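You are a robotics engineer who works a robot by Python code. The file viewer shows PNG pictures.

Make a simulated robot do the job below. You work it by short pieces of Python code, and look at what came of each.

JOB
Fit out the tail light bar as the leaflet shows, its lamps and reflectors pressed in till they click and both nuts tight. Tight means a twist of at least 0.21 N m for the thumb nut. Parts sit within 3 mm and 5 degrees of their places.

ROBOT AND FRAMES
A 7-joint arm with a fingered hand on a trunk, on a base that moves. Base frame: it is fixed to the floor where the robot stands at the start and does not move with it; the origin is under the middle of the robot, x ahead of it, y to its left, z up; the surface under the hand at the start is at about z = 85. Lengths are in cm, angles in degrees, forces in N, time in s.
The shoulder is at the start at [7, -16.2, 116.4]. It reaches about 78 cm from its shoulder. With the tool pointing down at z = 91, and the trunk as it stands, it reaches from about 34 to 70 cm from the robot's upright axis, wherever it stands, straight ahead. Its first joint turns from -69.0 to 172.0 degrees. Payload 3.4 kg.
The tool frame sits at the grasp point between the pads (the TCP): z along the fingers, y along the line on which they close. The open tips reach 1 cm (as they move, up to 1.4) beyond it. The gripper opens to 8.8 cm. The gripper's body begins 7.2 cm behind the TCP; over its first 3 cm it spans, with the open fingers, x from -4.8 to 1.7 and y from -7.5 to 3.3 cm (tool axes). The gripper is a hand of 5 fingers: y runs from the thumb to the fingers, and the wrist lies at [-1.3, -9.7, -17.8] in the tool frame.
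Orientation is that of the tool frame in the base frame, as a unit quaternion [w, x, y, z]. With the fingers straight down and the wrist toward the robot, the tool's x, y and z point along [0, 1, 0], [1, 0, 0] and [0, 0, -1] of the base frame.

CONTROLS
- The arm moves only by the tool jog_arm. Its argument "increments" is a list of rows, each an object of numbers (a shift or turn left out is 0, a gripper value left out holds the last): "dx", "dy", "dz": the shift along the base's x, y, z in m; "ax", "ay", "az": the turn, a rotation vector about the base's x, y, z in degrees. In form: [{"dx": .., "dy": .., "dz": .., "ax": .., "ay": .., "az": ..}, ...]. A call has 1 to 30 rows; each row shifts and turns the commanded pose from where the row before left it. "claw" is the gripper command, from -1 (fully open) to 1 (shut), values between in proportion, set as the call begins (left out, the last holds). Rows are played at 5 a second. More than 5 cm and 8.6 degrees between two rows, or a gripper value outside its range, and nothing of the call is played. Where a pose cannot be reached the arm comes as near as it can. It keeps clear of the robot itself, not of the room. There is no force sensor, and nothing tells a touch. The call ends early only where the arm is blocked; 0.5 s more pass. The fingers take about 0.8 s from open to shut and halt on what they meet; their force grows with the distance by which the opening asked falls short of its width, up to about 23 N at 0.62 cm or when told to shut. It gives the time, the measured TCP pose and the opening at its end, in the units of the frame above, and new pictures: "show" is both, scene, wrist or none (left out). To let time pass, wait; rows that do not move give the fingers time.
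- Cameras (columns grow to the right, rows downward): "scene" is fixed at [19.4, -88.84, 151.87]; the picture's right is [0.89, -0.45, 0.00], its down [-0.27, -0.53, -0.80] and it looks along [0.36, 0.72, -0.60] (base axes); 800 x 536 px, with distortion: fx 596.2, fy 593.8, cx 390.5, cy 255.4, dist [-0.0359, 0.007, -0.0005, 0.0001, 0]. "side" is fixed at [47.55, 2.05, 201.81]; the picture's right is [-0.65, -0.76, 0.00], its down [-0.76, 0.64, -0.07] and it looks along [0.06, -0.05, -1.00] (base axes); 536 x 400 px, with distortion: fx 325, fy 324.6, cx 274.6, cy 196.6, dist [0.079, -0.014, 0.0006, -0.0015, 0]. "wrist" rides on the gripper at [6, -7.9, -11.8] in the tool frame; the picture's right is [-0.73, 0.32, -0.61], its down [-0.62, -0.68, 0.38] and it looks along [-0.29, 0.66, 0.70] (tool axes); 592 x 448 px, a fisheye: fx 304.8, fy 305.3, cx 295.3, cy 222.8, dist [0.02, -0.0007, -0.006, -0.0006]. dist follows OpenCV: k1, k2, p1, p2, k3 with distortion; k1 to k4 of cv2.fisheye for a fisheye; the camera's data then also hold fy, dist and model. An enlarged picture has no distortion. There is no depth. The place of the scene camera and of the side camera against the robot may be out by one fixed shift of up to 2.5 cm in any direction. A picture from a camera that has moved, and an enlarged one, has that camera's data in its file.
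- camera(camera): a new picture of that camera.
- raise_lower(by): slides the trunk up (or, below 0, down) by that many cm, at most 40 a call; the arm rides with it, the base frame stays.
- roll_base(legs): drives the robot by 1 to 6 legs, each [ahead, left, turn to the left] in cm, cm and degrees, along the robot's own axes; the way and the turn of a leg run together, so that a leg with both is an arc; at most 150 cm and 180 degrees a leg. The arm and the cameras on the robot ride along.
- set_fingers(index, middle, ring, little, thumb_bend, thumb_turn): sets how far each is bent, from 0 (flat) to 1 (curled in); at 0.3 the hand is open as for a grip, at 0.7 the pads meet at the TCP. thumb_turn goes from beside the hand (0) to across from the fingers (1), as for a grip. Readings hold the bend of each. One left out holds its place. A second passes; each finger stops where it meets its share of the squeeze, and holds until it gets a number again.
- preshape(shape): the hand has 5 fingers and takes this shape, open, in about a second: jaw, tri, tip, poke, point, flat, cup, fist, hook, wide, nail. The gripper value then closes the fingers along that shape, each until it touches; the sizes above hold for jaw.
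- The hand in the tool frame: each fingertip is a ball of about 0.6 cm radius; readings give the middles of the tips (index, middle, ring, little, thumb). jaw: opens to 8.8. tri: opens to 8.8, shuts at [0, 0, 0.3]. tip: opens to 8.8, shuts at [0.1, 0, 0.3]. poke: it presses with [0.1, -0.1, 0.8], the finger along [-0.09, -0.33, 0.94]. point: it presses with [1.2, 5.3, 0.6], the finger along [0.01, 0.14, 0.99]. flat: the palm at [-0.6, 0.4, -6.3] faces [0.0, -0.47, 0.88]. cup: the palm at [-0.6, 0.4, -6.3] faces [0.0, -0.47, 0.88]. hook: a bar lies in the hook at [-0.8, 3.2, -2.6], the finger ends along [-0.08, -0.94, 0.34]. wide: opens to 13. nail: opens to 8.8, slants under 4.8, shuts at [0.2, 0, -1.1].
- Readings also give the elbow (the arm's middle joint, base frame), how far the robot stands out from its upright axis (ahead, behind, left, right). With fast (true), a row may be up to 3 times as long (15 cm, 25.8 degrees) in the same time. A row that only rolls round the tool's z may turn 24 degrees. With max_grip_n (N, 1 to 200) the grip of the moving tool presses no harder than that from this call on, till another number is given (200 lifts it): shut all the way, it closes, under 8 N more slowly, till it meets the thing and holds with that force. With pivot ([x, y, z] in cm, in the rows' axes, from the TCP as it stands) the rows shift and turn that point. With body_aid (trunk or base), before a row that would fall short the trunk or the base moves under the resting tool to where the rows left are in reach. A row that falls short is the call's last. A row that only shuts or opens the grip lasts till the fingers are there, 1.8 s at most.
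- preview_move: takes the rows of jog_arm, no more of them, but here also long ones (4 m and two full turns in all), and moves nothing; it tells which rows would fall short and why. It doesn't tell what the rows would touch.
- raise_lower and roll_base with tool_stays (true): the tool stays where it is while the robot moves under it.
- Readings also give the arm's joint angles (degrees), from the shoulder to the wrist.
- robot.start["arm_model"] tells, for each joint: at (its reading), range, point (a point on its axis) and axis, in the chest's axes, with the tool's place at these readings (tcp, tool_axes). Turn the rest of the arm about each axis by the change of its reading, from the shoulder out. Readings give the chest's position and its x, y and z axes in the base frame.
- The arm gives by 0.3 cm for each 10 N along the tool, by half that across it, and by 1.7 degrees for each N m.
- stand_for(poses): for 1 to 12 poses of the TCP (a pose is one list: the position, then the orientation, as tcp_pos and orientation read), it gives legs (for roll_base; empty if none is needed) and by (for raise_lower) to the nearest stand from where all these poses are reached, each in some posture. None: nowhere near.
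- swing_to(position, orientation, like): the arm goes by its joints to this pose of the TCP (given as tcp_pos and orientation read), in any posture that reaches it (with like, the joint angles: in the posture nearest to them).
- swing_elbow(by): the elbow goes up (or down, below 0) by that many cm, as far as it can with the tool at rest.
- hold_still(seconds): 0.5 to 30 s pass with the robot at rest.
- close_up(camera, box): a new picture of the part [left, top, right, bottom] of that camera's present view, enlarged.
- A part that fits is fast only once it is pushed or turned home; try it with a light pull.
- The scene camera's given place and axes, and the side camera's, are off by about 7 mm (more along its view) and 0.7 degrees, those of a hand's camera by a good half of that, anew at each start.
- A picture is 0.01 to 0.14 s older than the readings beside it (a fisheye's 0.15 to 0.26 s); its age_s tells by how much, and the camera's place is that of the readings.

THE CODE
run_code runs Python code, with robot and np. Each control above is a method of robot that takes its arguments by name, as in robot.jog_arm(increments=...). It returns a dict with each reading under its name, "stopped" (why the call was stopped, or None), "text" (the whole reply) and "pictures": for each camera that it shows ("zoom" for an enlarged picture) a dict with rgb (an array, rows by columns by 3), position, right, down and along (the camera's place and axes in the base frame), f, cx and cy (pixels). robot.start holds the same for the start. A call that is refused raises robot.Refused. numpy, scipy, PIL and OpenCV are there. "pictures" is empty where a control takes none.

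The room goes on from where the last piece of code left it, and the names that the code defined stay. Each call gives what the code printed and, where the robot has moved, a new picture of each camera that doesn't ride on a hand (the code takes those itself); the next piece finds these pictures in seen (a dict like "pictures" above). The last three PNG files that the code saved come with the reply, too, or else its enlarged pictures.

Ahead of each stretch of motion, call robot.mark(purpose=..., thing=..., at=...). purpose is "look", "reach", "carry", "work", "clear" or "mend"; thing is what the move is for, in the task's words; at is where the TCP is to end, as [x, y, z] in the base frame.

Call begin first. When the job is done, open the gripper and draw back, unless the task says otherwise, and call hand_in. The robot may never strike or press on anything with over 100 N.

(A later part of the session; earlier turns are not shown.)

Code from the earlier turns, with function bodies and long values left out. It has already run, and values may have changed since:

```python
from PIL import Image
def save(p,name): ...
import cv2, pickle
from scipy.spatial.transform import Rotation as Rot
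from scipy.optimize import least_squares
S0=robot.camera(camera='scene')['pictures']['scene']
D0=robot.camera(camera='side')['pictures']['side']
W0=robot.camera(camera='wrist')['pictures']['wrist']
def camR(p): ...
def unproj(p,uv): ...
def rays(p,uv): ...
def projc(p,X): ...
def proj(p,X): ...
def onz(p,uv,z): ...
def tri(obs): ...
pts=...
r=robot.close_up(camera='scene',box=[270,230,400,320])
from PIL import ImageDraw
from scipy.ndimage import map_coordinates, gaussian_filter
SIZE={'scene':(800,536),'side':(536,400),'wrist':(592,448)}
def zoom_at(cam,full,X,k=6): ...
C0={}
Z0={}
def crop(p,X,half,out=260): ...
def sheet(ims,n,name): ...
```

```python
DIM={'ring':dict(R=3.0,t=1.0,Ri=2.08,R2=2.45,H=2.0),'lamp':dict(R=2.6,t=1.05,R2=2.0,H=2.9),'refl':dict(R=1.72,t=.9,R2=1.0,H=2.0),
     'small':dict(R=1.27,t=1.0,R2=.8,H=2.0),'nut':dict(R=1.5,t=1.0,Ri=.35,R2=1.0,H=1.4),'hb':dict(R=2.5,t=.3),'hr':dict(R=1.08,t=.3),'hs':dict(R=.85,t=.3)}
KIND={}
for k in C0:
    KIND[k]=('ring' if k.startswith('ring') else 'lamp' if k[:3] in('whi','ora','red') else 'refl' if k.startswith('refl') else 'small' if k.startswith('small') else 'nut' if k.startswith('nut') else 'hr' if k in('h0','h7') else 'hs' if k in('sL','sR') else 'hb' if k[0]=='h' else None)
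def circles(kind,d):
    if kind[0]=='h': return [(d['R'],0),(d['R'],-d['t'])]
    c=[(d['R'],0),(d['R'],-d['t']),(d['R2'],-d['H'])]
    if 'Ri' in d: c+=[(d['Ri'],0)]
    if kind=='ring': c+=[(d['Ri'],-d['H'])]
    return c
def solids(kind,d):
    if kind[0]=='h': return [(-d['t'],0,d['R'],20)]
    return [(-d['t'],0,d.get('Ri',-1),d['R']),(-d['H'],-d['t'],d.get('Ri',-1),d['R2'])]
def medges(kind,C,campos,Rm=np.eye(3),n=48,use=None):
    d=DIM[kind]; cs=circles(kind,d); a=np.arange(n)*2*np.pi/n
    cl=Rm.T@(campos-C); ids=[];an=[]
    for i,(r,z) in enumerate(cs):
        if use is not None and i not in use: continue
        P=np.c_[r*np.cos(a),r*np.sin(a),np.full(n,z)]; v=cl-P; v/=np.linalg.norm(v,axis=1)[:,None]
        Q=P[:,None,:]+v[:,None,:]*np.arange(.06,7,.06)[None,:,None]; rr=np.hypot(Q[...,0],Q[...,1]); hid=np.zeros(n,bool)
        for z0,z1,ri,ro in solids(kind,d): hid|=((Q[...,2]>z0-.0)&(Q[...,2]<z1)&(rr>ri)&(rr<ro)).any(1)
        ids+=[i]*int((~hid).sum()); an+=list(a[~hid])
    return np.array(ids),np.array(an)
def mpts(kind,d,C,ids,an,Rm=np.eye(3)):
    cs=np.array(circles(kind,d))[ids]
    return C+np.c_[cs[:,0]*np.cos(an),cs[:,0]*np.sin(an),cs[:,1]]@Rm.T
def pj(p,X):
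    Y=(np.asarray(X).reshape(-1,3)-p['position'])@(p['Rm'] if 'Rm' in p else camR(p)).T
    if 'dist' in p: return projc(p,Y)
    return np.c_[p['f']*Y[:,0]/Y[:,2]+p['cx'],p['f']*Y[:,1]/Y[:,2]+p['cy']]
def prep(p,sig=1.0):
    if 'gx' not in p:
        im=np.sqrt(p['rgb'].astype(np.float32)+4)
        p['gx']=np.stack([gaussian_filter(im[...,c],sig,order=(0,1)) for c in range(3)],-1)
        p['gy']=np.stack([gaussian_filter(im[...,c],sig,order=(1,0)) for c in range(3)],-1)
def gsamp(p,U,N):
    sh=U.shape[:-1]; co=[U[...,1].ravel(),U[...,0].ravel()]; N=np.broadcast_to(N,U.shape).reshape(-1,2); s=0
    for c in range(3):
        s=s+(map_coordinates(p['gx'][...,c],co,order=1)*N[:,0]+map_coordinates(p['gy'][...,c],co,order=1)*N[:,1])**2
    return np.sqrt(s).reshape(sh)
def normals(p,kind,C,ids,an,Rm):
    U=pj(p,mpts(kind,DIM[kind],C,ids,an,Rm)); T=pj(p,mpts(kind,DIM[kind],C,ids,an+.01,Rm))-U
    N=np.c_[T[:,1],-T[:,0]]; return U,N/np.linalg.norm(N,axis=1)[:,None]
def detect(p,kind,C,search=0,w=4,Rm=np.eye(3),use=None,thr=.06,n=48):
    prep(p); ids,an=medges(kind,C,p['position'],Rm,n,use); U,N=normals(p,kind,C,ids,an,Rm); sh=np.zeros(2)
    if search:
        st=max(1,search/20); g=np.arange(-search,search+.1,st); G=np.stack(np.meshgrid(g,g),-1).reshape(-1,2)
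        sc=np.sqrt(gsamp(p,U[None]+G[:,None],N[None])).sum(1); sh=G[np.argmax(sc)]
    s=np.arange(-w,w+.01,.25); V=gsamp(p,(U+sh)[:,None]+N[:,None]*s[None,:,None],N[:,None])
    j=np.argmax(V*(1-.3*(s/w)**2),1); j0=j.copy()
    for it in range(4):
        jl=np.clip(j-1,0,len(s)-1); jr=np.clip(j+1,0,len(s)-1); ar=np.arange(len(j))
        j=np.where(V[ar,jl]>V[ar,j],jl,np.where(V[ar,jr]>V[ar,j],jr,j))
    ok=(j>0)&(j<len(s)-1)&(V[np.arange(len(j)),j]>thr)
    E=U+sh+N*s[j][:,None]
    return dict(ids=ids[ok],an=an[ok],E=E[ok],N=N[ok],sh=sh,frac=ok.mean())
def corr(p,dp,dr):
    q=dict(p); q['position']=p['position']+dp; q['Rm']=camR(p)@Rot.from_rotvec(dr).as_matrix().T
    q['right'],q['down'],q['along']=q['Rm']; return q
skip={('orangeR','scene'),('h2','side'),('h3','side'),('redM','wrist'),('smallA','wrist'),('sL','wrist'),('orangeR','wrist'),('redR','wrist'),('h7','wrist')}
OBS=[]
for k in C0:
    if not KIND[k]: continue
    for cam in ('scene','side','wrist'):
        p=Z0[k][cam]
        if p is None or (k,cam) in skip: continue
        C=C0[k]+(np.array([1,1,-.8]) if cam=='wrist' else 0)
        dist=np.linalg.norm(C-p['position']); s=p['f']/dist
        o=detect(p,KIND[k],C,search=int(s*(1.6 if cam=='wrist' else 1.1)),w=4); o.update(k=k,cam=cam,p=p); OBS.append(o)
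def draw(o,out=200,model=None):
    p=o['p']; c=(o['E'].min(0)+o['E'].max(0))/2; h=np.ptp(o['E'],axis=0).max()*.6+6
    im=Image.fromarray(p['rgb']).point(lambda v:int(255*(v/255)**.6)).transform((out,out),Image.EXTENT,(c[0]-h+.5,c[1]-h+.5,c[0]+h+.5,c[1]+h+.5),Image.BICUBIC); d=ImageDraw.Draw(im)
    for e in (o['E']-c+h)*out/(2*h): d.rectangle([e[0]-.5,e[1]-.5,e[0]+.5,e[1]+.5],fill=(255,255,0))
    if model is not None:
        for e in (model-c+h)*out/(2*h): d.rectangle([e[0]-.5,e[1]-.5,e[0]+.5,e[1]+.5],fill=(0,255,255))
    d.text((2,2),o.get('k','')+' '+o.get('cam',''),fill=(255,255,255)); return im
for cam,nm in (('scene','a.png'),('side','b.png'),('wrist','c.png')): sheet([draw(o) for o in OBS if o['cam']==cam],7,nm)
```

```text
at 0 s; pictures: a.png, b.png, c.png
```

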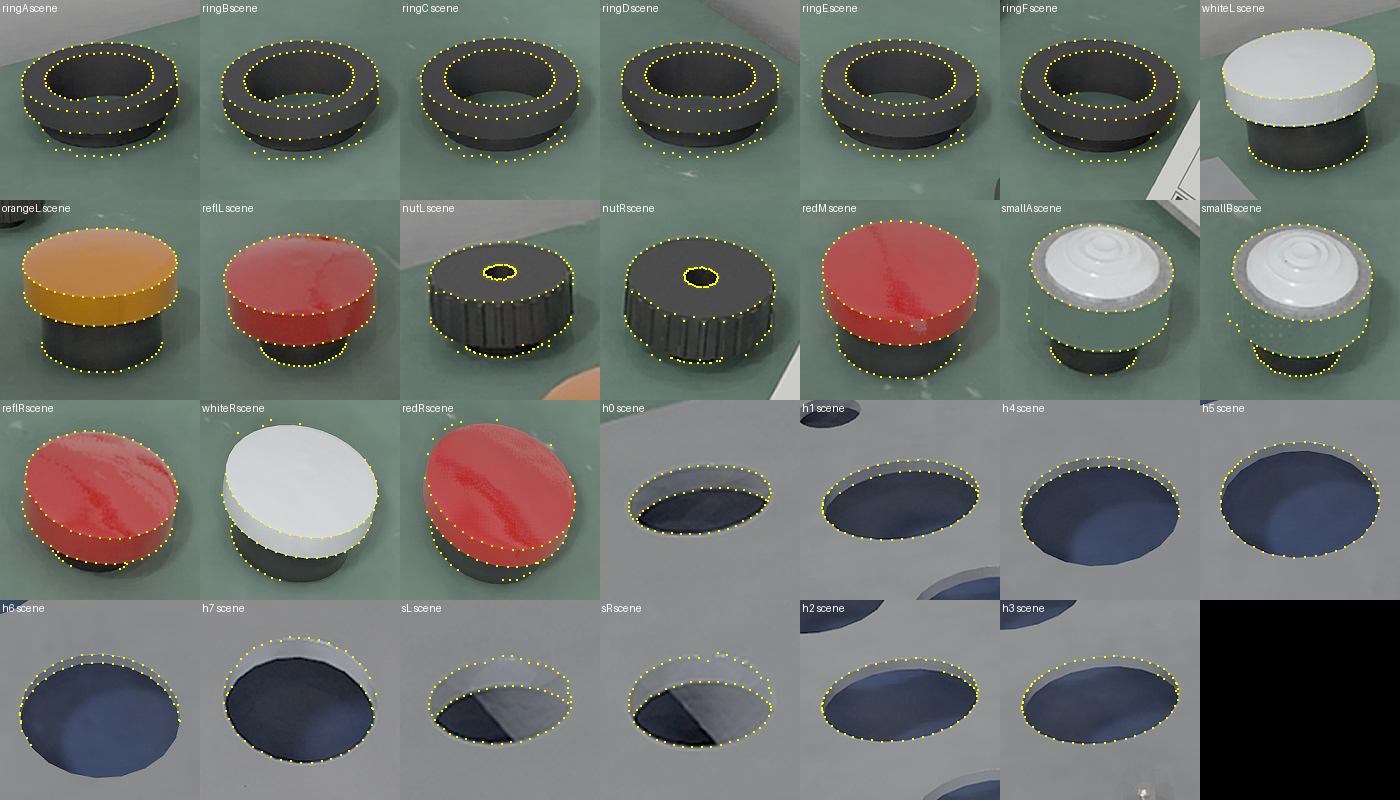

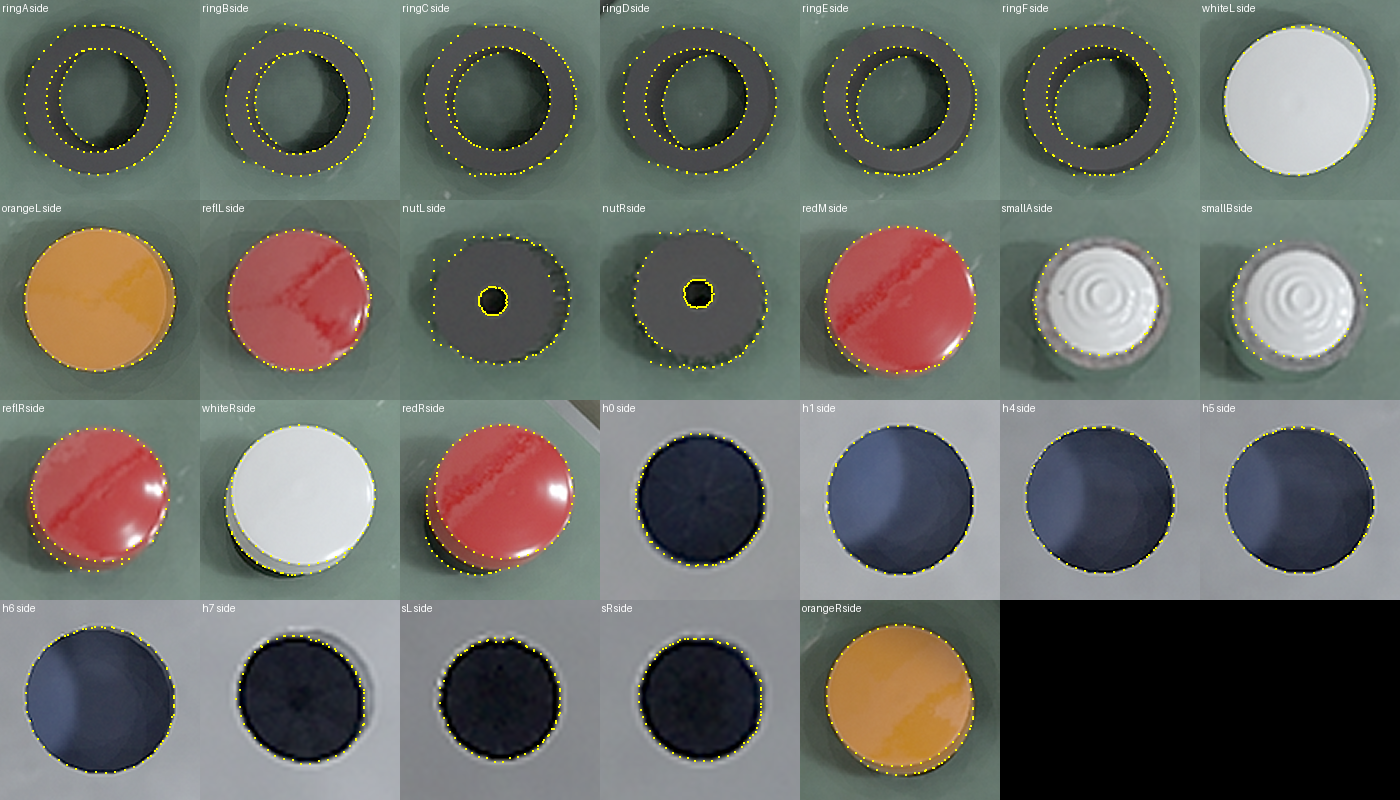

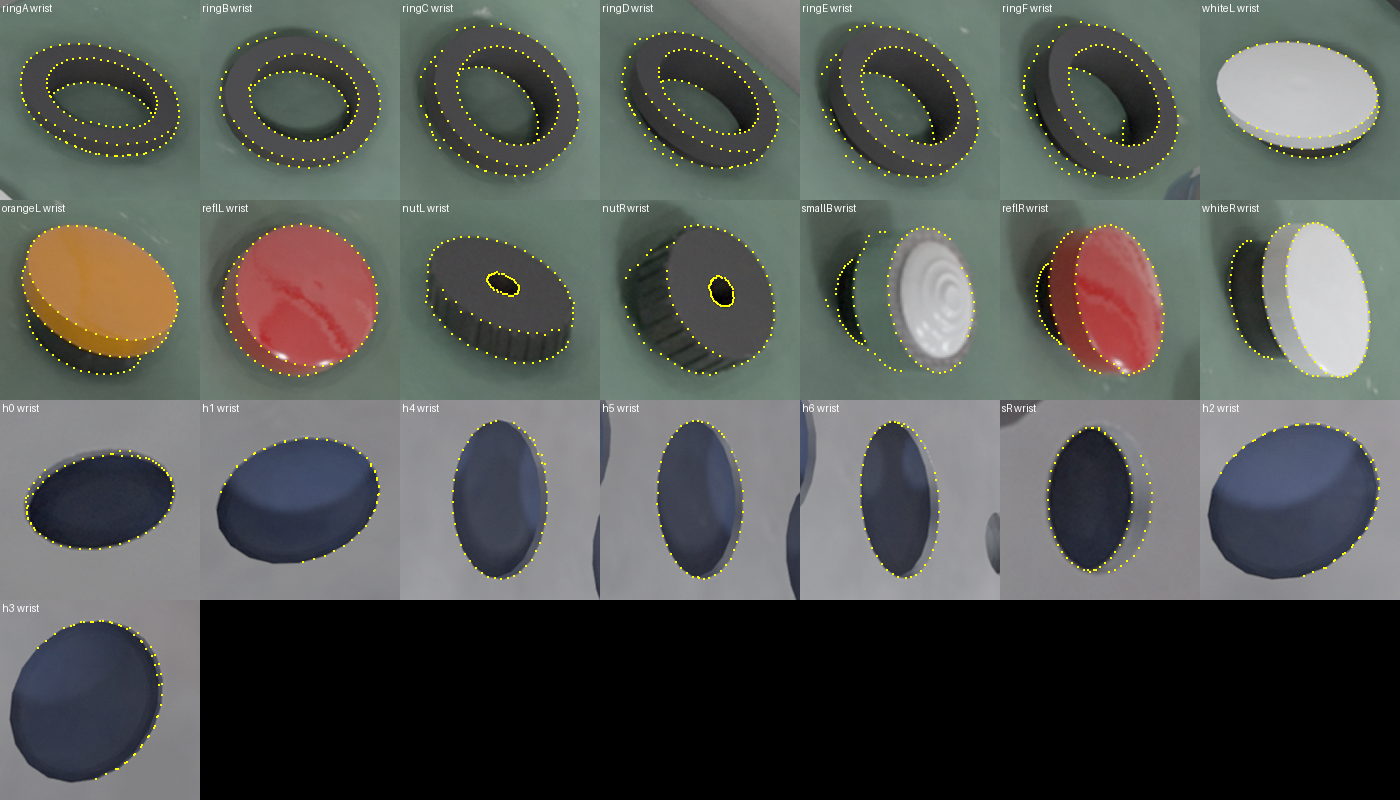

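```python
DIM['ring']['H']=1.7; DIM['nut']['t']=1.1
names=[k for k in C0 if KIND[k]]
ST=dict(zt=84.3,zb=87.9,cam={c:np.zeros(6) for c in('scene','side','wrist')},xy={k:C0[k][:2]+[1,1] for k in names})
def center(k,st=None,dim=None):
    st=st or ST; dim=dim or DIM; kd=KIND[k]
    return np.r_[st['xy'][k], st['zb'] if kd[0]=='h' else st['zt']+dim[kd]['H']]
def qR(q): return Rot.from_quat([q[1],q[2],q[3],q[0]]).as_matrix()
Rt0=qR(robot.start['orientation'])
def camfix(p,cam,st=None,Rt=None):
    st=st or ST; c=st['cam'][cam]
    if cam=='wrist':
        Rt=p.get('Rt',Rt0) if Rt is None else Rt
        return corr(p,Rt@c[:3],Rt@np.radians(c[3:]))
    return corr(p,c[:3],np.radians(c[3:]))
dk=[(kd,n) for kd in DIM for n in DIM[kd]]
def pack(): return np.r_[ST['zt'],ST['zb'],np.concatenate([ST['cam'][c] for c in('scene','side','wrist')]),np.concatenate([ST['xy'][k] for k in names]),[DIM[a][b] for a,b in dk]]
def unpack(x):
    st=dict(zt=x[0],zb=x[1],cam={c:x[2+6*i:8+6*i] for i,c in enumerate(('scene','side','wrist'))},xy={k:x[20+2*i:22+2*i] for i,k in enumerate(names)})
    dim={kd:{} for kd in DIM}
    for (a,b),v in zip(dk,x[20+2*len(names):]): dim[a][b]=v
    return st,dim
def res(x,x0):
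    st,dim=unpack(x); r=[]
    for o in OBS:
        q=camfix(o['p'],o['cam'],st); kd=KIND[o['k']]
        U=pj(q,mpts(kd,dim[kd],center(o['k'],st,dim),o['ids'],o['an'])); r.append(((U-o['E'])*o['N']).sum(1))
    c=st['cam']; pr=np.r_[c['scene'][:3]/1.5,(c['scene'][:3]-c['side'][:3])/.7,c['scene'][3:]/.5,c['side'][3:]/.5,c['wrist'][:3]/.25,c['wrist'][3:]/.25,(x-x0)[20+2*len(names):]/.3]
    r=np.concatenate(r); r=r/(1+(r/1.0)**2)**.25 if ROB else r
    return np.r_[r,pr]
import time
for it in range(3):
    t0=time.time(); ROB=it>0 or True
    x0=pack(); s=least_squares(res,x0,args=(x0,),max_nfev=12); ST,DIM=unpack(s.x)
    print(it,np.sqrt(np.mean(s.fun**2)),time.time()-t0)
    for o in OBS:
        q=camfix(o['p'],o['cam']); o.update(detect(q,KIND[o['k']],center(o['k']),w=5 if it==0 else 3))
print(ST['zt'],ST['zb'],ST['cam'])
for kd in DIM: print(kd,{a:round(b,3) for a,b in DIM[kd].items()})
for k in names: print(k,center(k))
for cam,nm in (('scene','a.png'),('side','b.png'),('wrist','c.png')): sheet([draw(o,model=pj(camfix(o['p'],o['cam']),mpts(KIND[o['k']],DIM[KIND[o['k']]],center(o['k']),o['ids'],o['an']))) for o in OBS if o['cam']==cam],7,nm)
```

```text
0 0.734448794654322 20.535270929336548
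1 0.7246607431510315 27.073976278305054
2 0.5055394561981276 25.521419048309326
84.2983462715588 88.27957731182946 {'scene': array([ 1.189,  0.747, -1.429,  0.46 ,  0.374, -0.087]), 'side': array([ 1.288,  0.895, -1.215, -0.197, -0.162, -0.146]), 'wrist': array([-0.022, -0.026, -0.046, -0.007, -0.406, -0.019])}
ring {'R': np.float64(2.91), 't': np.float64(0.904), 'Ri': np.float64(2.044), 'R2': np.float64(2.659), 'H': np.float64(1.784)}
lamp {'R': np.float64(2.514), 't': np.float64(1.012), 'R2': np.float64(1.929), 'H': np.float64(2.98)}
refl {'R': np.float64(1.71), 't': np.float64(0.811), 'R2': np.float64(0.95), 'H': np.float64(1.877)}
small {'R': np.float64(1.22), 't': np.float64(0.895), 'R2': np.float64(0.775), 'H': np.float64(1.801)}
nut {'R': np.float64(1.419), 't': np.float64(0.998), 'Ri': np.float64(0.323), 'R2': np.float64(0.839), 'H': np.float64(1.483)}
hb {'R': np.float64(2.438), 't': np.float64(0.383)}
hr {'R': np.float64(1.038), 't': np.float64(0.385)}
hs {'R': np.float64(0.834), 't': np.float64(0.386)}
ringA [63.296 36.43  86.082]
ringB [57.839 19.185 86.082]
ringC [70.39   8.925 86.082]
ringD [87.495 27.725 86.082]
ringE [84.168  8.923 86.082]
ringF [85.259 -1.23  86.082]
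whiteL [53.284 34.094 87.278]
orangeL [74.034 29.215 87.278]
reflL [60.05   5.087 86.176]
nutL [75.072 39.489 85.781]
nutR [ 76.098 -10.509  85.781]
redM [ 60.263 -24.275  87.278]
smallA [ 68.976 -23.435  86.099]
smallB [ 58.913 -31.404  86.099]
reflR [ 65.933 -38.681  86.176]
whiteR [ 63.939 -46.729  87.278]
redR [ 58.03  -58.95   87.278]
h0 [42.885 23.807 88.28 ]
h1 [43.37  17.285 88.28 ]
h4 [ 46.555 -25.889  88.28 ]
h5 [ 47.108 -33.42   88.28 ]
h6 [ 47.663 -40.937  88.28 ]
h7 [ 48.152 -47.461  88.28 ]
sL [48.9   -7.029 88.28 ]
sR [ 49.558 -16.072  88.28 ]
orangeR [88.185 -9.994 87.278]
h2 [43.925  9.747 88.28 ]
h3 [44.48   2.219 88.28 ]
at 0 s; pictures: a.png, b.png, c.png
```

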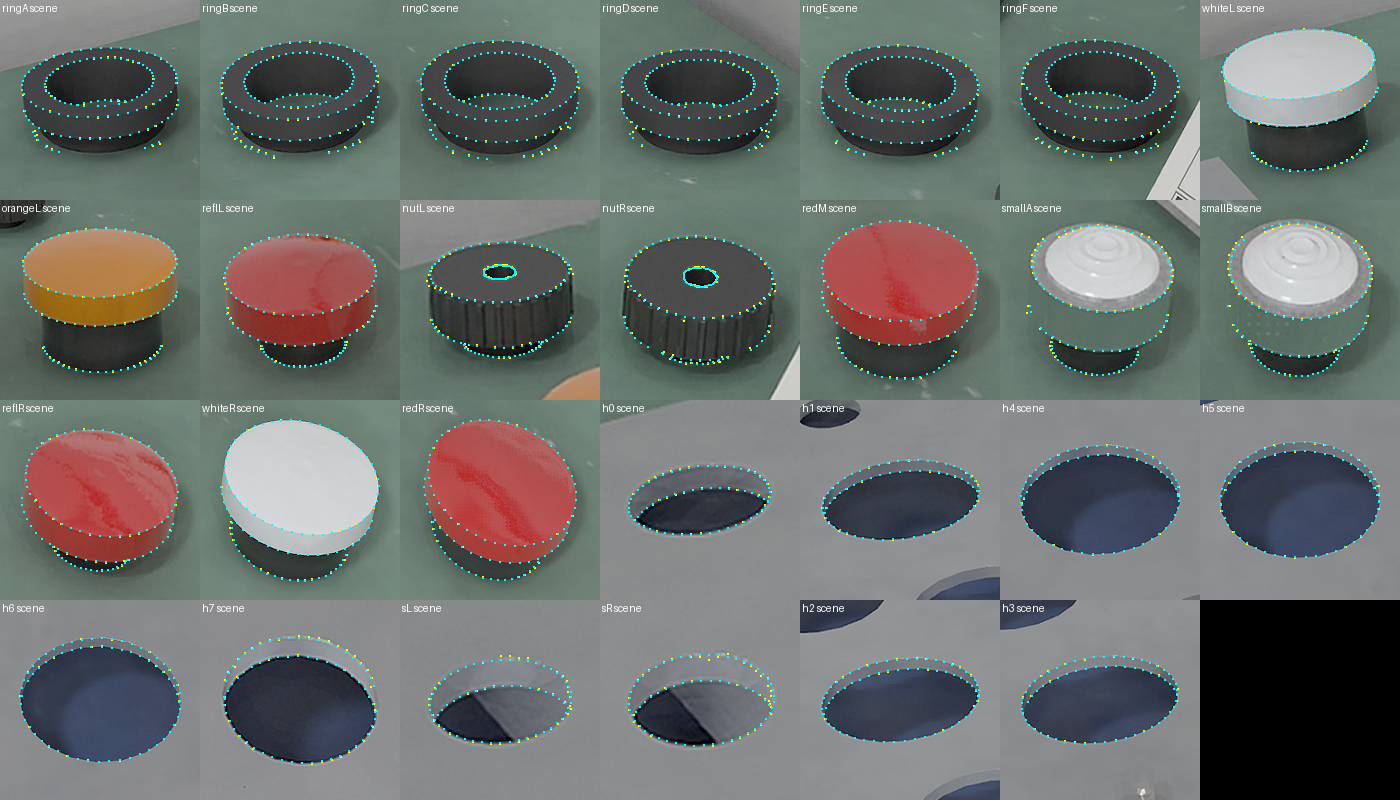

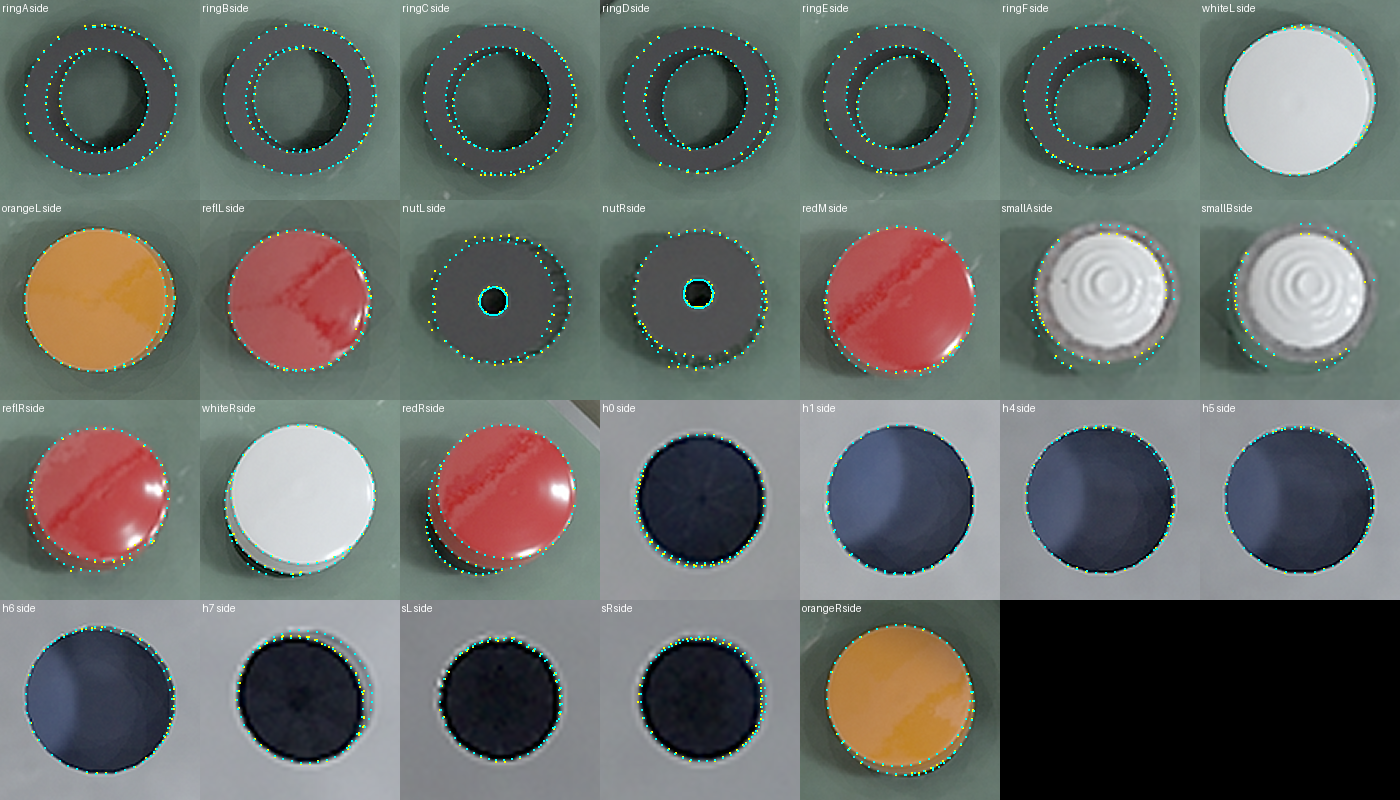

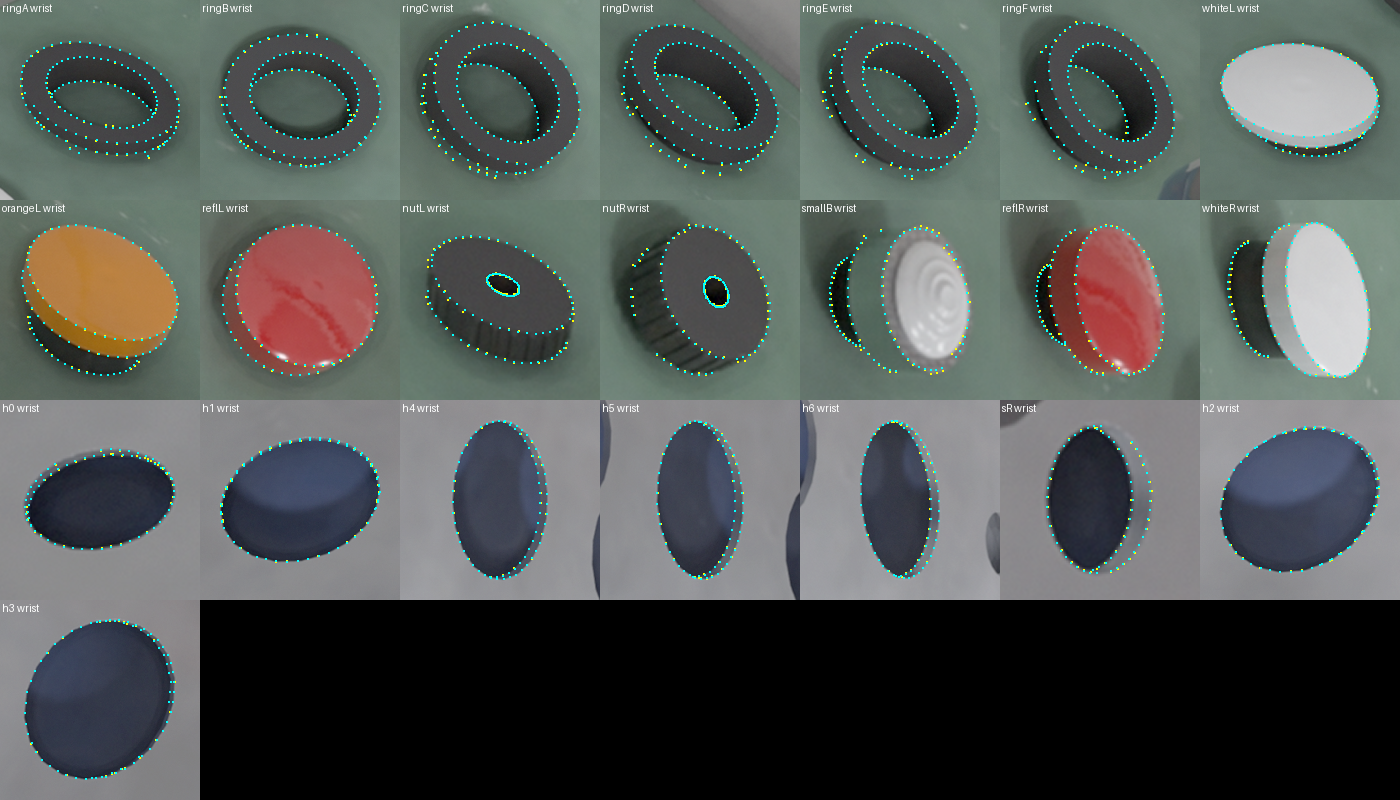

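```python
DIM['ring']['R2']=2.35
Sc=camfix(S0,'scene'); Dc=camfix(D0,'side')
print('leaflet TL',tri([(Sc,(550,111)),(Dc,(237,76))]),'BL',tri([(Sc,(469,264)),(Dc,(275,138))]),'BR',tri([(Sc,(659,423)),(Dc,(358,58))]))
print('table',onz(Sc,[(176,184),(405,123),(405,536)],84.3))
print('wall foot',onz(Sc,[(172+8,436),(275,410),(256,428)],0))
for yy in (-12,-5,0,10):
    d=rays(Sc,[(84,255),(80,205),(0,272)]); t=(yy-Sc['position'][1])/d[:,1]; print('chest',Sc['position']+d*t[:,None])
AM=robot.start['arm_model']; q0=np.array(AM['at']); AX=np.array(AM['axis']); AX/=np.linalg.norm(AX,axis=1)[:,None]; PT=np.array(AM['point']); RG=np.array(AM['range'])
T0=np.array(AM['tcp']); RT0=np.array(AM['tool_axes']).T
def rodr(a,th):
    K=np.array([[0,-a[2],a[1]],[a[2],0,-a[0]],[-a[1],a[0],0]]); return np.eye(3)+np.sin(th)*K+(1-np.cos(th))*K@K
def fk(q):
    R=np.eye(3);t=np.zeros(3);P=[];A=[]
    for i in range(7):
        P.append(R@PT[i]+t);A.append(R@AX[i])
        Ri=rodr(AX[i],np.radians(q[i]-q0[i])); t=R@(PT[i]-Ri@PT[i])+t; R=R@Ri
    return R@T0+t,R@RT0,np.array(P),np.array(A)
def Rz(a): return rodr([0,0,1],np.radians(a))
RD=np.array([[0,1,0],[1,0,0],[0,0,-1.]]).T
def Ry_(yaw): return Rz(yaw)@RD
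def quat(R):
    q=Rot.from_matrix(R).as_quat(); return [q[3],q[0],q[1],q[2]]
def ik(pos,R,q,iters=60,center=0.15):
    q=np.array(q,float); mid=RG.mean(1); half=np.ptp(RG,axis=1)/2
    for it in range(iters):
        p,Rc,P,A=fk(q); e=np.r_[pos-p,20*cv2.Rodrigues(R@Rc.T)[0].ravel()]
        J=np.r_[np.cross(A,p-P).T,20*A.T]
        u=(q-mid)/half; w=np.where(np.abs(u)>.995,.05,1)
        Jw=J*w; Ji=Jw.T@np.linalg.inv(Jw@Jw.T+.5*np.eye(6))
        dq=w*(Ji@e); g=-center*u**5; n=np.linalg.svd(J)[2][-1]; dq+=n*(n@g)*(it<iters-8)
        dq*=min(1,.3/max(np.abs(dq).max(),1e-9)); q=np.clip(q+np.degrees(dq),RG[:,0],RG[:,1])
    p,Rc,P,A=fk(q); err=np.linalg.norm(np.r_[pos-p,20*cv2.Rodrigues(R@Rc.T)[0].ravel()])
    return q,err,np.minimum(q-RG[:,0],RG[:,1]-q).min(),P
def inchest(X,yaw,base,cz=116.43):
    return Rz(-base[2])@(np.array(X)-[base[0],base[1],cz]),Ry_(yaw-base[2])
for X in ([45,-15,90],[35,-15,90],[30,0,90],[30,-30,90],[70,-15,87]):
  for cz in (110,116.4,125):
    s=''
    for yaw in range(-90,181,15):
        q,e,m,P=ik(*inchest(X,yaw,(0,0,0),cz),q0,40); s+=' %3d'%m if e<.1 else '   .'
    print(X,cz,s)
print(list(range(-90,181,15)))
```

```text
leaflet TL (array([ 86.979, -15.734, 110.89 ]), [0.05, 0.05]) BL (array([ 71.95 , -17.008,  84.693]), [0.11, 0.11]) BR (array([ 74.763, -59.05 ,  84.967]), [0.26, 0.26])
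table [[ 30.15   39.599  84.3  ]
 [ 91.718  44.632  84.3  ]
 [ 37.59  -56.921  84.3  ]]
wall foot [[13.123 41.792  0.   ]
 [42.164 38.175  0.   ]
 [34.741 34.15   0.   ]]
chest [[ 12.45  -12.    103.776]
 [ 14.137 -12.    111.191]
 [  2.432 -12.    104.459]]
chest [[ 11.701  -5.     99.483]
 [ 13.544  -5.    107.58 ]
 [  0.762  -5.    100.229]]
chest [[ 11.167   0.     96.416]
 [ 13.12    0.    105.001]
 [ -0.432   0.     97.208]]
chest [[10.097 10.    90.283]
 [12.272 10.    99.843]
 [-2.818 10.    91.165]]
[45, -15, 90] 110    2   3   3   2   2   4   9  13  16  21  28  24  16   9   2   0   0   .   .
[45, -15, 90] 116.4    3   2   1   0   0   2  10  16  19  24  30  31  22  13   6   0   0   0   .
[45, -15, 90] 125    0   0   0   0   0   4  14  24  27  32  38  40  29  18  10   3   0   0   .
[35, -15, 90] 110    .   .   1   .   .   .   .   .   .   .   4  10  16  15   8   3   0   0   .
[35, -15, 90] 116.4    .   .   .   .   .   .   .   .   .   2   7  13  19  21  13   7   3   1   .
[35, -15, 90] 125    .   .   .   .   .   .   2   5   8  12  17  22  27  30  20  13   7   4   .
[30, 0, 90] 110    .   .   0   0   0   .   .   .   .   .   .   .   3   9  15  17  12   7   .
[30, 0, 90] 116.4    .   .   .   .   .   .   .   .   .   .   .   1   7  12  18  20  14  10   .
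[30, 0, 90] 125    .   .   .   .   .   .   .   .   0   4   7  11  16  21  26  24  17  12   .
[30, -30, 90] 110    .   .   .   .   .   .   .   .   3   9  15  16   8   0   .   .   .   .   .
[30, -30, 90] 116.4    .   .   .   .   .   .   .   1   6  12  17  22  19   9   1   0   0   .   .
[30, -30, 90] 125    .   .   .   .   2   3   7  11  16  21  26  31  32  21  12   5   0   0   .
[70, -15, 87] 110    .   .   .   9  15  22  28  31  28   .   .   .   .   .   .   .   .   .   .
[70, -15, 87] 116.4    .   .   .  16  21  28  34  38  25   .   .   .   .   .   .   .   .   .   .
[70, -15, 87] 125    .   .   .   .   .  17  18   .   .   .   .   .   .   .   .   .   .   .   .
[-90, -75, -60, -45, -30, -15, 0, 15, 30, 45, 60, 75, 90, 105, 120, 135, 150, 165, 180]
at 0 s; pictures: none, as the robot has not moved
```

```python
def yawset(X,base,cz=116.43,ys=range(-75,106,15)):
    s=''
    for yaw in ys:
        q,e,m,P=ik(*inchest(X,yaw,base,cz),q0,30); s+=' %2d'%m if e<.1 else '  .'
    return s
def table(base,ks,cz=116.43):
    print('base',base,cz,'shoulder',(Rz(base[2])@[7,-16.1,0])[:2]+base[:2]); print(' '*8+''.join('%3d'%y for y in range(-75,106,15)))
    for k in ks: print('%-8s'%k+yawset(center(k)+[0,0,1.5],base,cz))
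rings=['ringA','ringB','ringC','ringD','ringE','ringF']; holes=['h1','h2','h3','h4','h5','h6']
table((17,5,40),rings+holes)
table((10,7,35),rings+holes)
table((0,0,0),rings+holes)
table((0,6,25),rings+holes)
```

```text
base (17, 5, 40) 116.43 shoulder [32.711 -2.834]
        -75-60-45-30-15  0 15 30 45 60 75 90105
ringA     .  .  0  0  3  5  7 12 20 29 37 41 36
ringB     .  .  .  0  0  0  0  0  6  9 12 17 23
ringC     .  0  0  0  0  0 14 21 24 29 35 41 31
ringD     .  .  .  . 16 22 30 37 40 27  .  .  .
ringE     0  0  0  2 12 21 31 41 45 43 33 19  3
ringF     0  0  3  6 17 30 40 41 44 39 26 10  .
h1        .  .  .  .  .  .  .  .  .  .  .  .  .
h2        .  .  .  .  .  .  .  .  .  .  .  .  .
h3        .  .  .  .  .  .  .  .  .  .  .  .  .
h4        .  .  .  .  0  0  0  .  .  .  0  0  3
h5        0  0  0  0  0  .  .  .  .  0  0  2  2
h6        0  0  0  0  .  .  .  .  0  0  0  0  .
base (10, 7, 35) 116.43 shoulder [24.969 -2.173]
        -75-60-45-30-15  0 15 30 45 60 75 90105
ringA     .  .  0  0  4  8 13 19 28 36 40 36 26
ringB     0  2  1  0  0  0  4 12 20 23 28 34 37
ringC     0  0  0  1  5 14 24 35 44 45 41 30 17
ringD     .  .  .  .  .  .  .  .  .  .  .  .  .
ringE     .  .  8 14 22 30 39 43 39 26  .  .  .
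ringF     .  3  8 20 28 37 44 44 33  .  .  .  .
h1        .  .  .  .  .  .  .  .  .  .  .  0  5
h2        .  .  .  .  .  .  .  .  .  .  .  .  2
h3        .  .  .  .  .  .  .  .  .  .  .  .  4
h4        3  1  1  2  1  0  2  0  0  2  8  9  5
h5       12  7  2  1  0  1  0  0  1  7  4  0  0
h6        9  2  1  1  1  0  0  2  4  0  .  .  .
base (0, 0, 0) 116.43 shoulder [  7.  -16.1]
        -75-60-45-30-15  0 15 30 45 60 75 90105
ringA     .  .  .  .  .  .  .  .  .  .  .  .  .
ringB     .  .  .  .  .  5 10 14 15 14  7  .  .
ringC     .  .  .  .  .  .  .  .  .  .  .  .  .
ringD     .  .  .  .  .  .  .  .  .  .  .  .  .
ringE     .  .  .  .  .  .  .  .  .  .  .  .  .
ringF     .  .  .  .  .  .  .  .  .  .  .  .  .
h1        .  .  .  .  4  7 11 16 23 30 31 30 26
h2        .  0  2  4  6  7 11 17 25 33 37 34 25
h3        2  4  4  5  5  7 11 19 25 30 36 32 23
h4        0  0  0  4 14 22 26 31 37 34 24 13  3
h5        0  0  4 13 25 32 36 43 37 27 15  4  0
h6        0  1 13 24 34 42 44 39 29 16  4  .  .
base (0, 6, 25) 116.43 shoulder [13.148 -5.633]
        -75-60-45-30-15  0 15 30 45 60 75 90105
ringA     .  .  .  .  .  .  9 19 18  .  .  .  .
ringB     .  0  1  3  6 10 17 26 35 41 39 30 18
ringC     .  0  6 11 18 26 34 41 40 31  9  .  .
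ringD     .  .  .  .  .  .  .  .  .  .  .  .  .
ringE     .  .  .  .  .  .  .  .  .  .  .  .  .
ringF     .  .  .  .  .  .  .  .  .  .  .  .  .
h1        0  2  4  3  2  1  3  8 15 18 22 28 34
h2        .  .  1  0  0  0  1  6  9 13 18 24 30
h3        .  .  0  .  0  0  2  4  7 12 18 24 30
h4        4  1  6 13 19 22 25 26 29 22 15  7  0
h5        2  6 12 18 22 22 22 25 20 12  4  0  .
h6        9 12 17 22 21 22 23 17  9  1  .  .  .
at 0 s; pictures: none, as the robot has not moved
```

```python
table((14,7,15),['ringA','ringB','ringC','ringD','ringE','ringF']+holes,118)
table((14,7,15),holes,128)
table((17,5,40),holes,135)
table((14,-8,20),rings+holes,118)
table((20,4,25),rings+holes,118)
table((20,4,25),holes,132)
```

```text
base (14, 7, 15) 118 shoulder [24.928 -6.74 ]
        -75-60-45-30-15  0 15 30 45 60 75 90105
ringA     .  .  .  .  1  7 13 19 23 25 25 23 17
ringB     0  2  3  3  3  3  6 12 22 30 34 40 35
ringC     0  1  2  4  7 12 21 31 40 44 39 28 16
ringD     .  .  .  .  .  .  .  .  .  .  .  .  .
ringE     .  .  9 14 21 28 36 41 38  9  .  .  .
ringF     .  . 12 18 25 34 41 42 34  .  .  .  .
h1        .  .  .  .  .  0  0  0  .  0  2  7 12
h2        .  .  .  .  .  .  .  .  .  .  .  0  6
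h3        .  .  .  .  .  .  .  .  .  .  .  .  4
h4        .  .  .  .  1  5 10 16 19 23 20 13  7
h5        3  7  8 11 11 10 13 15 19 16 10  5  1
h6       10 13 17 11 11 12 14 18 13  6  2  0  0
base (14, 7, 15) 128 shoulder [24.928 -6.74 ]
        -75-60-45-30-15  0 15 30 45 60 75 90105
h1        .  .  .  .  .  .  .  0  2 13 15 19 24
h2        .  .  .  .  .  .  .  .  5  7 10 14 18
h3        .  .  .  .  .  .  0  0  2  5  9 13 17
h4        .  0  9 11 11  3  6 16 33  9  7 11 20
h5        8 15  0  3  7  9 22 10  9  6  2  3 15
h6        8  4  7 10 11 11 12 12  9  3  .  0  0
base (17, 5, 40) 135 shoulder [32.711 -2.834]
        -75-60-45-30-15  0 15 30 45 60 75 90105
h1        .  .  .  .  .  .  .  .  1  9 17 19 22
h2        .  .  .  .  .  .  .  2  5 11 13 15 18
h3        .  .  .  .  .  2  2  3 10 12 14 16 19
h4        .  .  .  .  .  0  .  .  . 19 21  3  2
h5        .  .  .  .  .  .  .  .  4  0  0  5  1
h6        0  .  .  .  .  .  0  0  0  0  .  .  .
base (14, -8, 20) 118 shoulder [ 26.084 -20.735]
        -75-60-45-30-15  0 15 30 45 60 75 90105
ringA     .  .  .  .  .  .  .  .  .  .  .  .  .
ringB     .  .  .  0  2  5  8 14 21 30 38 38 33
ringC     .  0  0  3  7 11 17 26 35 41 40 31 19
ringD     .  .  .  .  .  .  .  .  .  .  .  .  .
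ringE     .  .  .  .  .  . 21 17  .  .  .  .  .
ringF     .  .  . 15 21 28 36 41 33  .  .  .  .
h1        .  .  .  .  .  1  3  5  8 14 22 28 33
h2        .  .  .  .  2  1  1  1  4  9 11 15 20
h3        .  .  .  .  .  0  0  .  .  .  1  5 10
h4        .  .  .  .  .  .  .  .  .  1  6 11 14
h5        .  .  .  .  .  .  .  3  9 14 18 22 16
h6        0  .  .  .  2  7  9 11 13 18 18 12  7
base (20, 4, 25) 118 shoulder [33.148 -7.633]
        -75-60-45-30-15  0 15 30 45 60 75 90105
ringA     .  .  .  .  0  4  8 14 21 29 35 35 33
ringB     .  .  0  3  1  0  0  2 10 15 19 23 29
ringC     1  1  0  0  0  3 11 22 27 31 37 41 30
ringD     .  .  .  .  .  . 24 27 15  .  .  .  .
ringE     0  0  3  6 11 19 28 38 44 43 32 19  4
ringF     0  1  4  9 16 25 36 44 47 40 27 13  .
h1        .  .  .  .  .  .  .  .  .  .  .  .  0
h2        .  .  .  .  .  .  .  .  .  .  .  .  .
h3        .  .  .  .  .  .  .  .  .  .  .  .  .
h4        .  .  .  .  .  .  0  1  1  2  5 10 13
h5        .  .  .  1  0  0  0  0  0  2  7  9  6
h6        8  2  1  0  0  0  0  0  1  7  4  1  0
base (20, 4, 25) 132 shoulder [33.148 -7.633]
        -75-60-45-30-15  0 15 30 45 60 75 90105
h1        .  .  .  .  .  .  .  .  .  3 15 17 20
h2        .  .  .  .  .  .  .  .  2  7  8 11 14
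h3        .  .  .  .  .  .  2  2  3  4  6  9 12
h4        .  .  .  3 10 18 19  0 10 20  1  0  0
h5        .  0  .  .  .  0  . 10 18  6  8  5  1
h6        0  0  2  2  3  0  0  0  4  8  4  0  .
at 0 s; pictures: none, as the robot has not moved
```

```python
LAST=robot.start
def tcp(r=None):
    r=r or LAST; return np.array(r['tcp_pos'],float),qR(r['orientation'])
def tips(r=None):
    r=r or LAST; p,R=tcp(r); return p+np.array(r['fingertips'])@R.T
def shot(cam,X,half,full=None):
    """enlarged, calibrated picture round the base-frame point X"""
    full=full or {'scene':S0,'side':D0}.get(cam) or robot.camera(camera='wrist')['pictures']['wrist']
    full=dict(full); 
    if cam=='wrist': full['Rt']=tcp()[1]
    fc=camfix(full,cam); X=np.array(X,float); u=proj(fc,X)[0]; W,H=SIZE[cam]
    h=max(half*full['f']/np.linalg.norm(X-fc['position']),H/12); w=h*W/H
    w=min(w,W/2);h=min(h,H/2); l=min(max(u[0]-w,0),W-2*w); t=min(max(u[1]-h,0),H-2*h)
    p=robot.close_up(camera=cam,box=[int(round(l)),int(round(t)),int(round(l+2*w)),int(round(t+2*h))])['pictures']['zoom']
    p['cam']=cam; p['Rt']=tcp()[1]; p['tcp']=tcp()[0]; q=camfix(p,cam); q['raw']=p; return q
def ballpts(q,c,r=.6,n=24):
    v=c-q['position']; v/=np.linalg.norm(v); a=np.cross(v,[0,0,1.]); a/=np.linalg.norm(a); b=np.cross(v,a); t=np.arange(n)*2*np.pi/n
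    return pj(q,c+r*(np.outer(np.cos(t),a)+np.outer(np.sin(t),b)))
def view(q,dots=(),balls=False,gam=.7,name=None,scale=1):
    im=Image.fromarray(q['rgb']).point(lambda v:int(255*(v/255)**gam))
    if scale!=1: im=im.resize((int(im.size[0]*scale),int(im.size[1]*scale)),Image.BICUBIC)
    d=ImageDraw.Draw(im); cols=[(255,255,0),(0,255,255),(255,0,255),(0,255,0),(255,128,0)]
    L=list(dots)+([ballpts(q,c) for c in tips()] if balls else [])
    for i,U in enumerate(L):
        for e in (np.asarray(U)+.5)*scale-.5: d.rectangle([e[0]-.6,e[1]-.6,e[0]+.6,e[1]+.6],fill=cols[i%5])
    if name: im.save(name)
    return im
T=tips()
view(shot('scene',T[[0,4]].mean(0),5),balls=True,name='a.png')
sheet([view(shot('wrist',T[4],2),balls=True),view(shot('wrist',T[1],2),balls=True)],2,'b.png')
view(shot('side',T[1],3),balls=True,name='c.png')
```

```text
at 0 s; pictures: a.png, b.png, c.png
```

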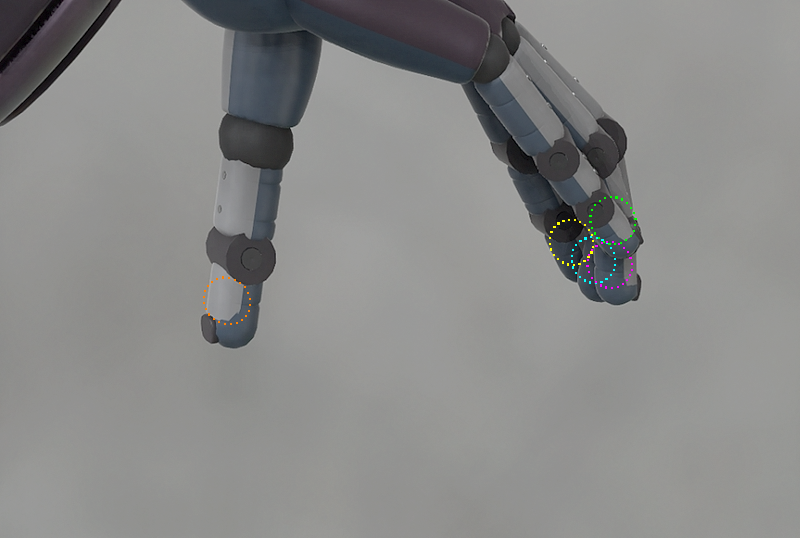

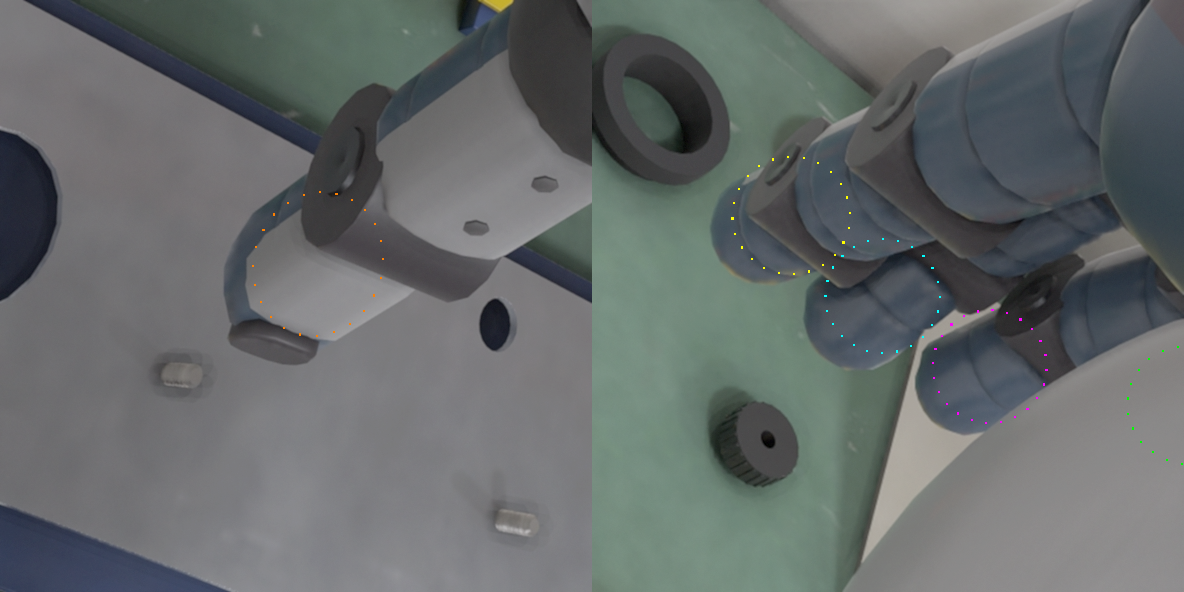

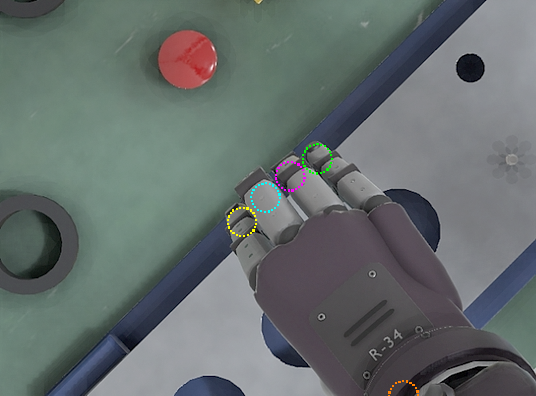

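```python
def tipedges(q,i,off,span=65,w=7,r=.6,mid=0):
    p,R=tcp(); c=tips()[i]+off; prep(q['raw']); q['gx'],q['gy']=q['raw']['gx'],q['raw']['gy']
    B=ballpts(q,c,r,72); u=pj(q,c)[0]; dz=pj(q,c+R[:,2]*.1)[0]-u; dz/=np.linalg.norm(dz)
    N=(B-u); N/=np.linalg.norm(N,axis=1)[:,None]; ang=np.degrees(np.arctan2(dz[0]*N[:,1]-dz[1]*N[:,0],N@dz)); m=np.abs(ang-mid)<span
    B,N=B[m],N[m]; g=np.arange(-w,w+1); G=np.stack(np.meshgrid(g,g),-1).reshape(-1,2)
    sh=G[np.argmax(gsamp(q,B[None]+G[:,None],N[None]).sum(1))]
    s=np.arange(-3,3.01,.25); V=gsamp(q,(B+sh)[:,None]+N[:,None]*s[None,:,None],N[:,None]); j=V.argmax(1); ok=(j>0)&(j<len(s)-1)
    return (B+sh+N*s[j][:,None])[ok]
off=np.array([0,0,-.55])
qs=shot('scene',T[4]+off,2); qs2=shot('scene',T[1]+off,2); qw=shot('wrist',T[4],2); qw2=shot('wrist',T[1],2)
TE=[(qs,4,tipedges(qs,4,off,55,mid=-40)),(qs2,2,tipedges(qs2,2,off,50,mid=25)),(qs2,1,tipedges(qs2,1,off,40,mid=50)),(qs2,0,tipedges(qs2,0,off,35,mid=55)),
    (qw,4,tipedges(qw,4,off,35,mid=55)),(qw2,0,tipedges(qw2,0,off,60)),(qw2,1,tipedges(qw2,1,off,65)),(qw2,2,tipedges(qw2,2,off,60))]
view(qs,[TE[0][2]],name='a.png'); view(qs2,[t[2] for t in TE[1:4]],name='b.png'); sheet([view(qw,[TE[4][2]]),view(qw2,[t[2] for t in TE[5:]])],2,'c.png')
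```

```text
at 0 s; pictures: a.png, b.png, c.png
```

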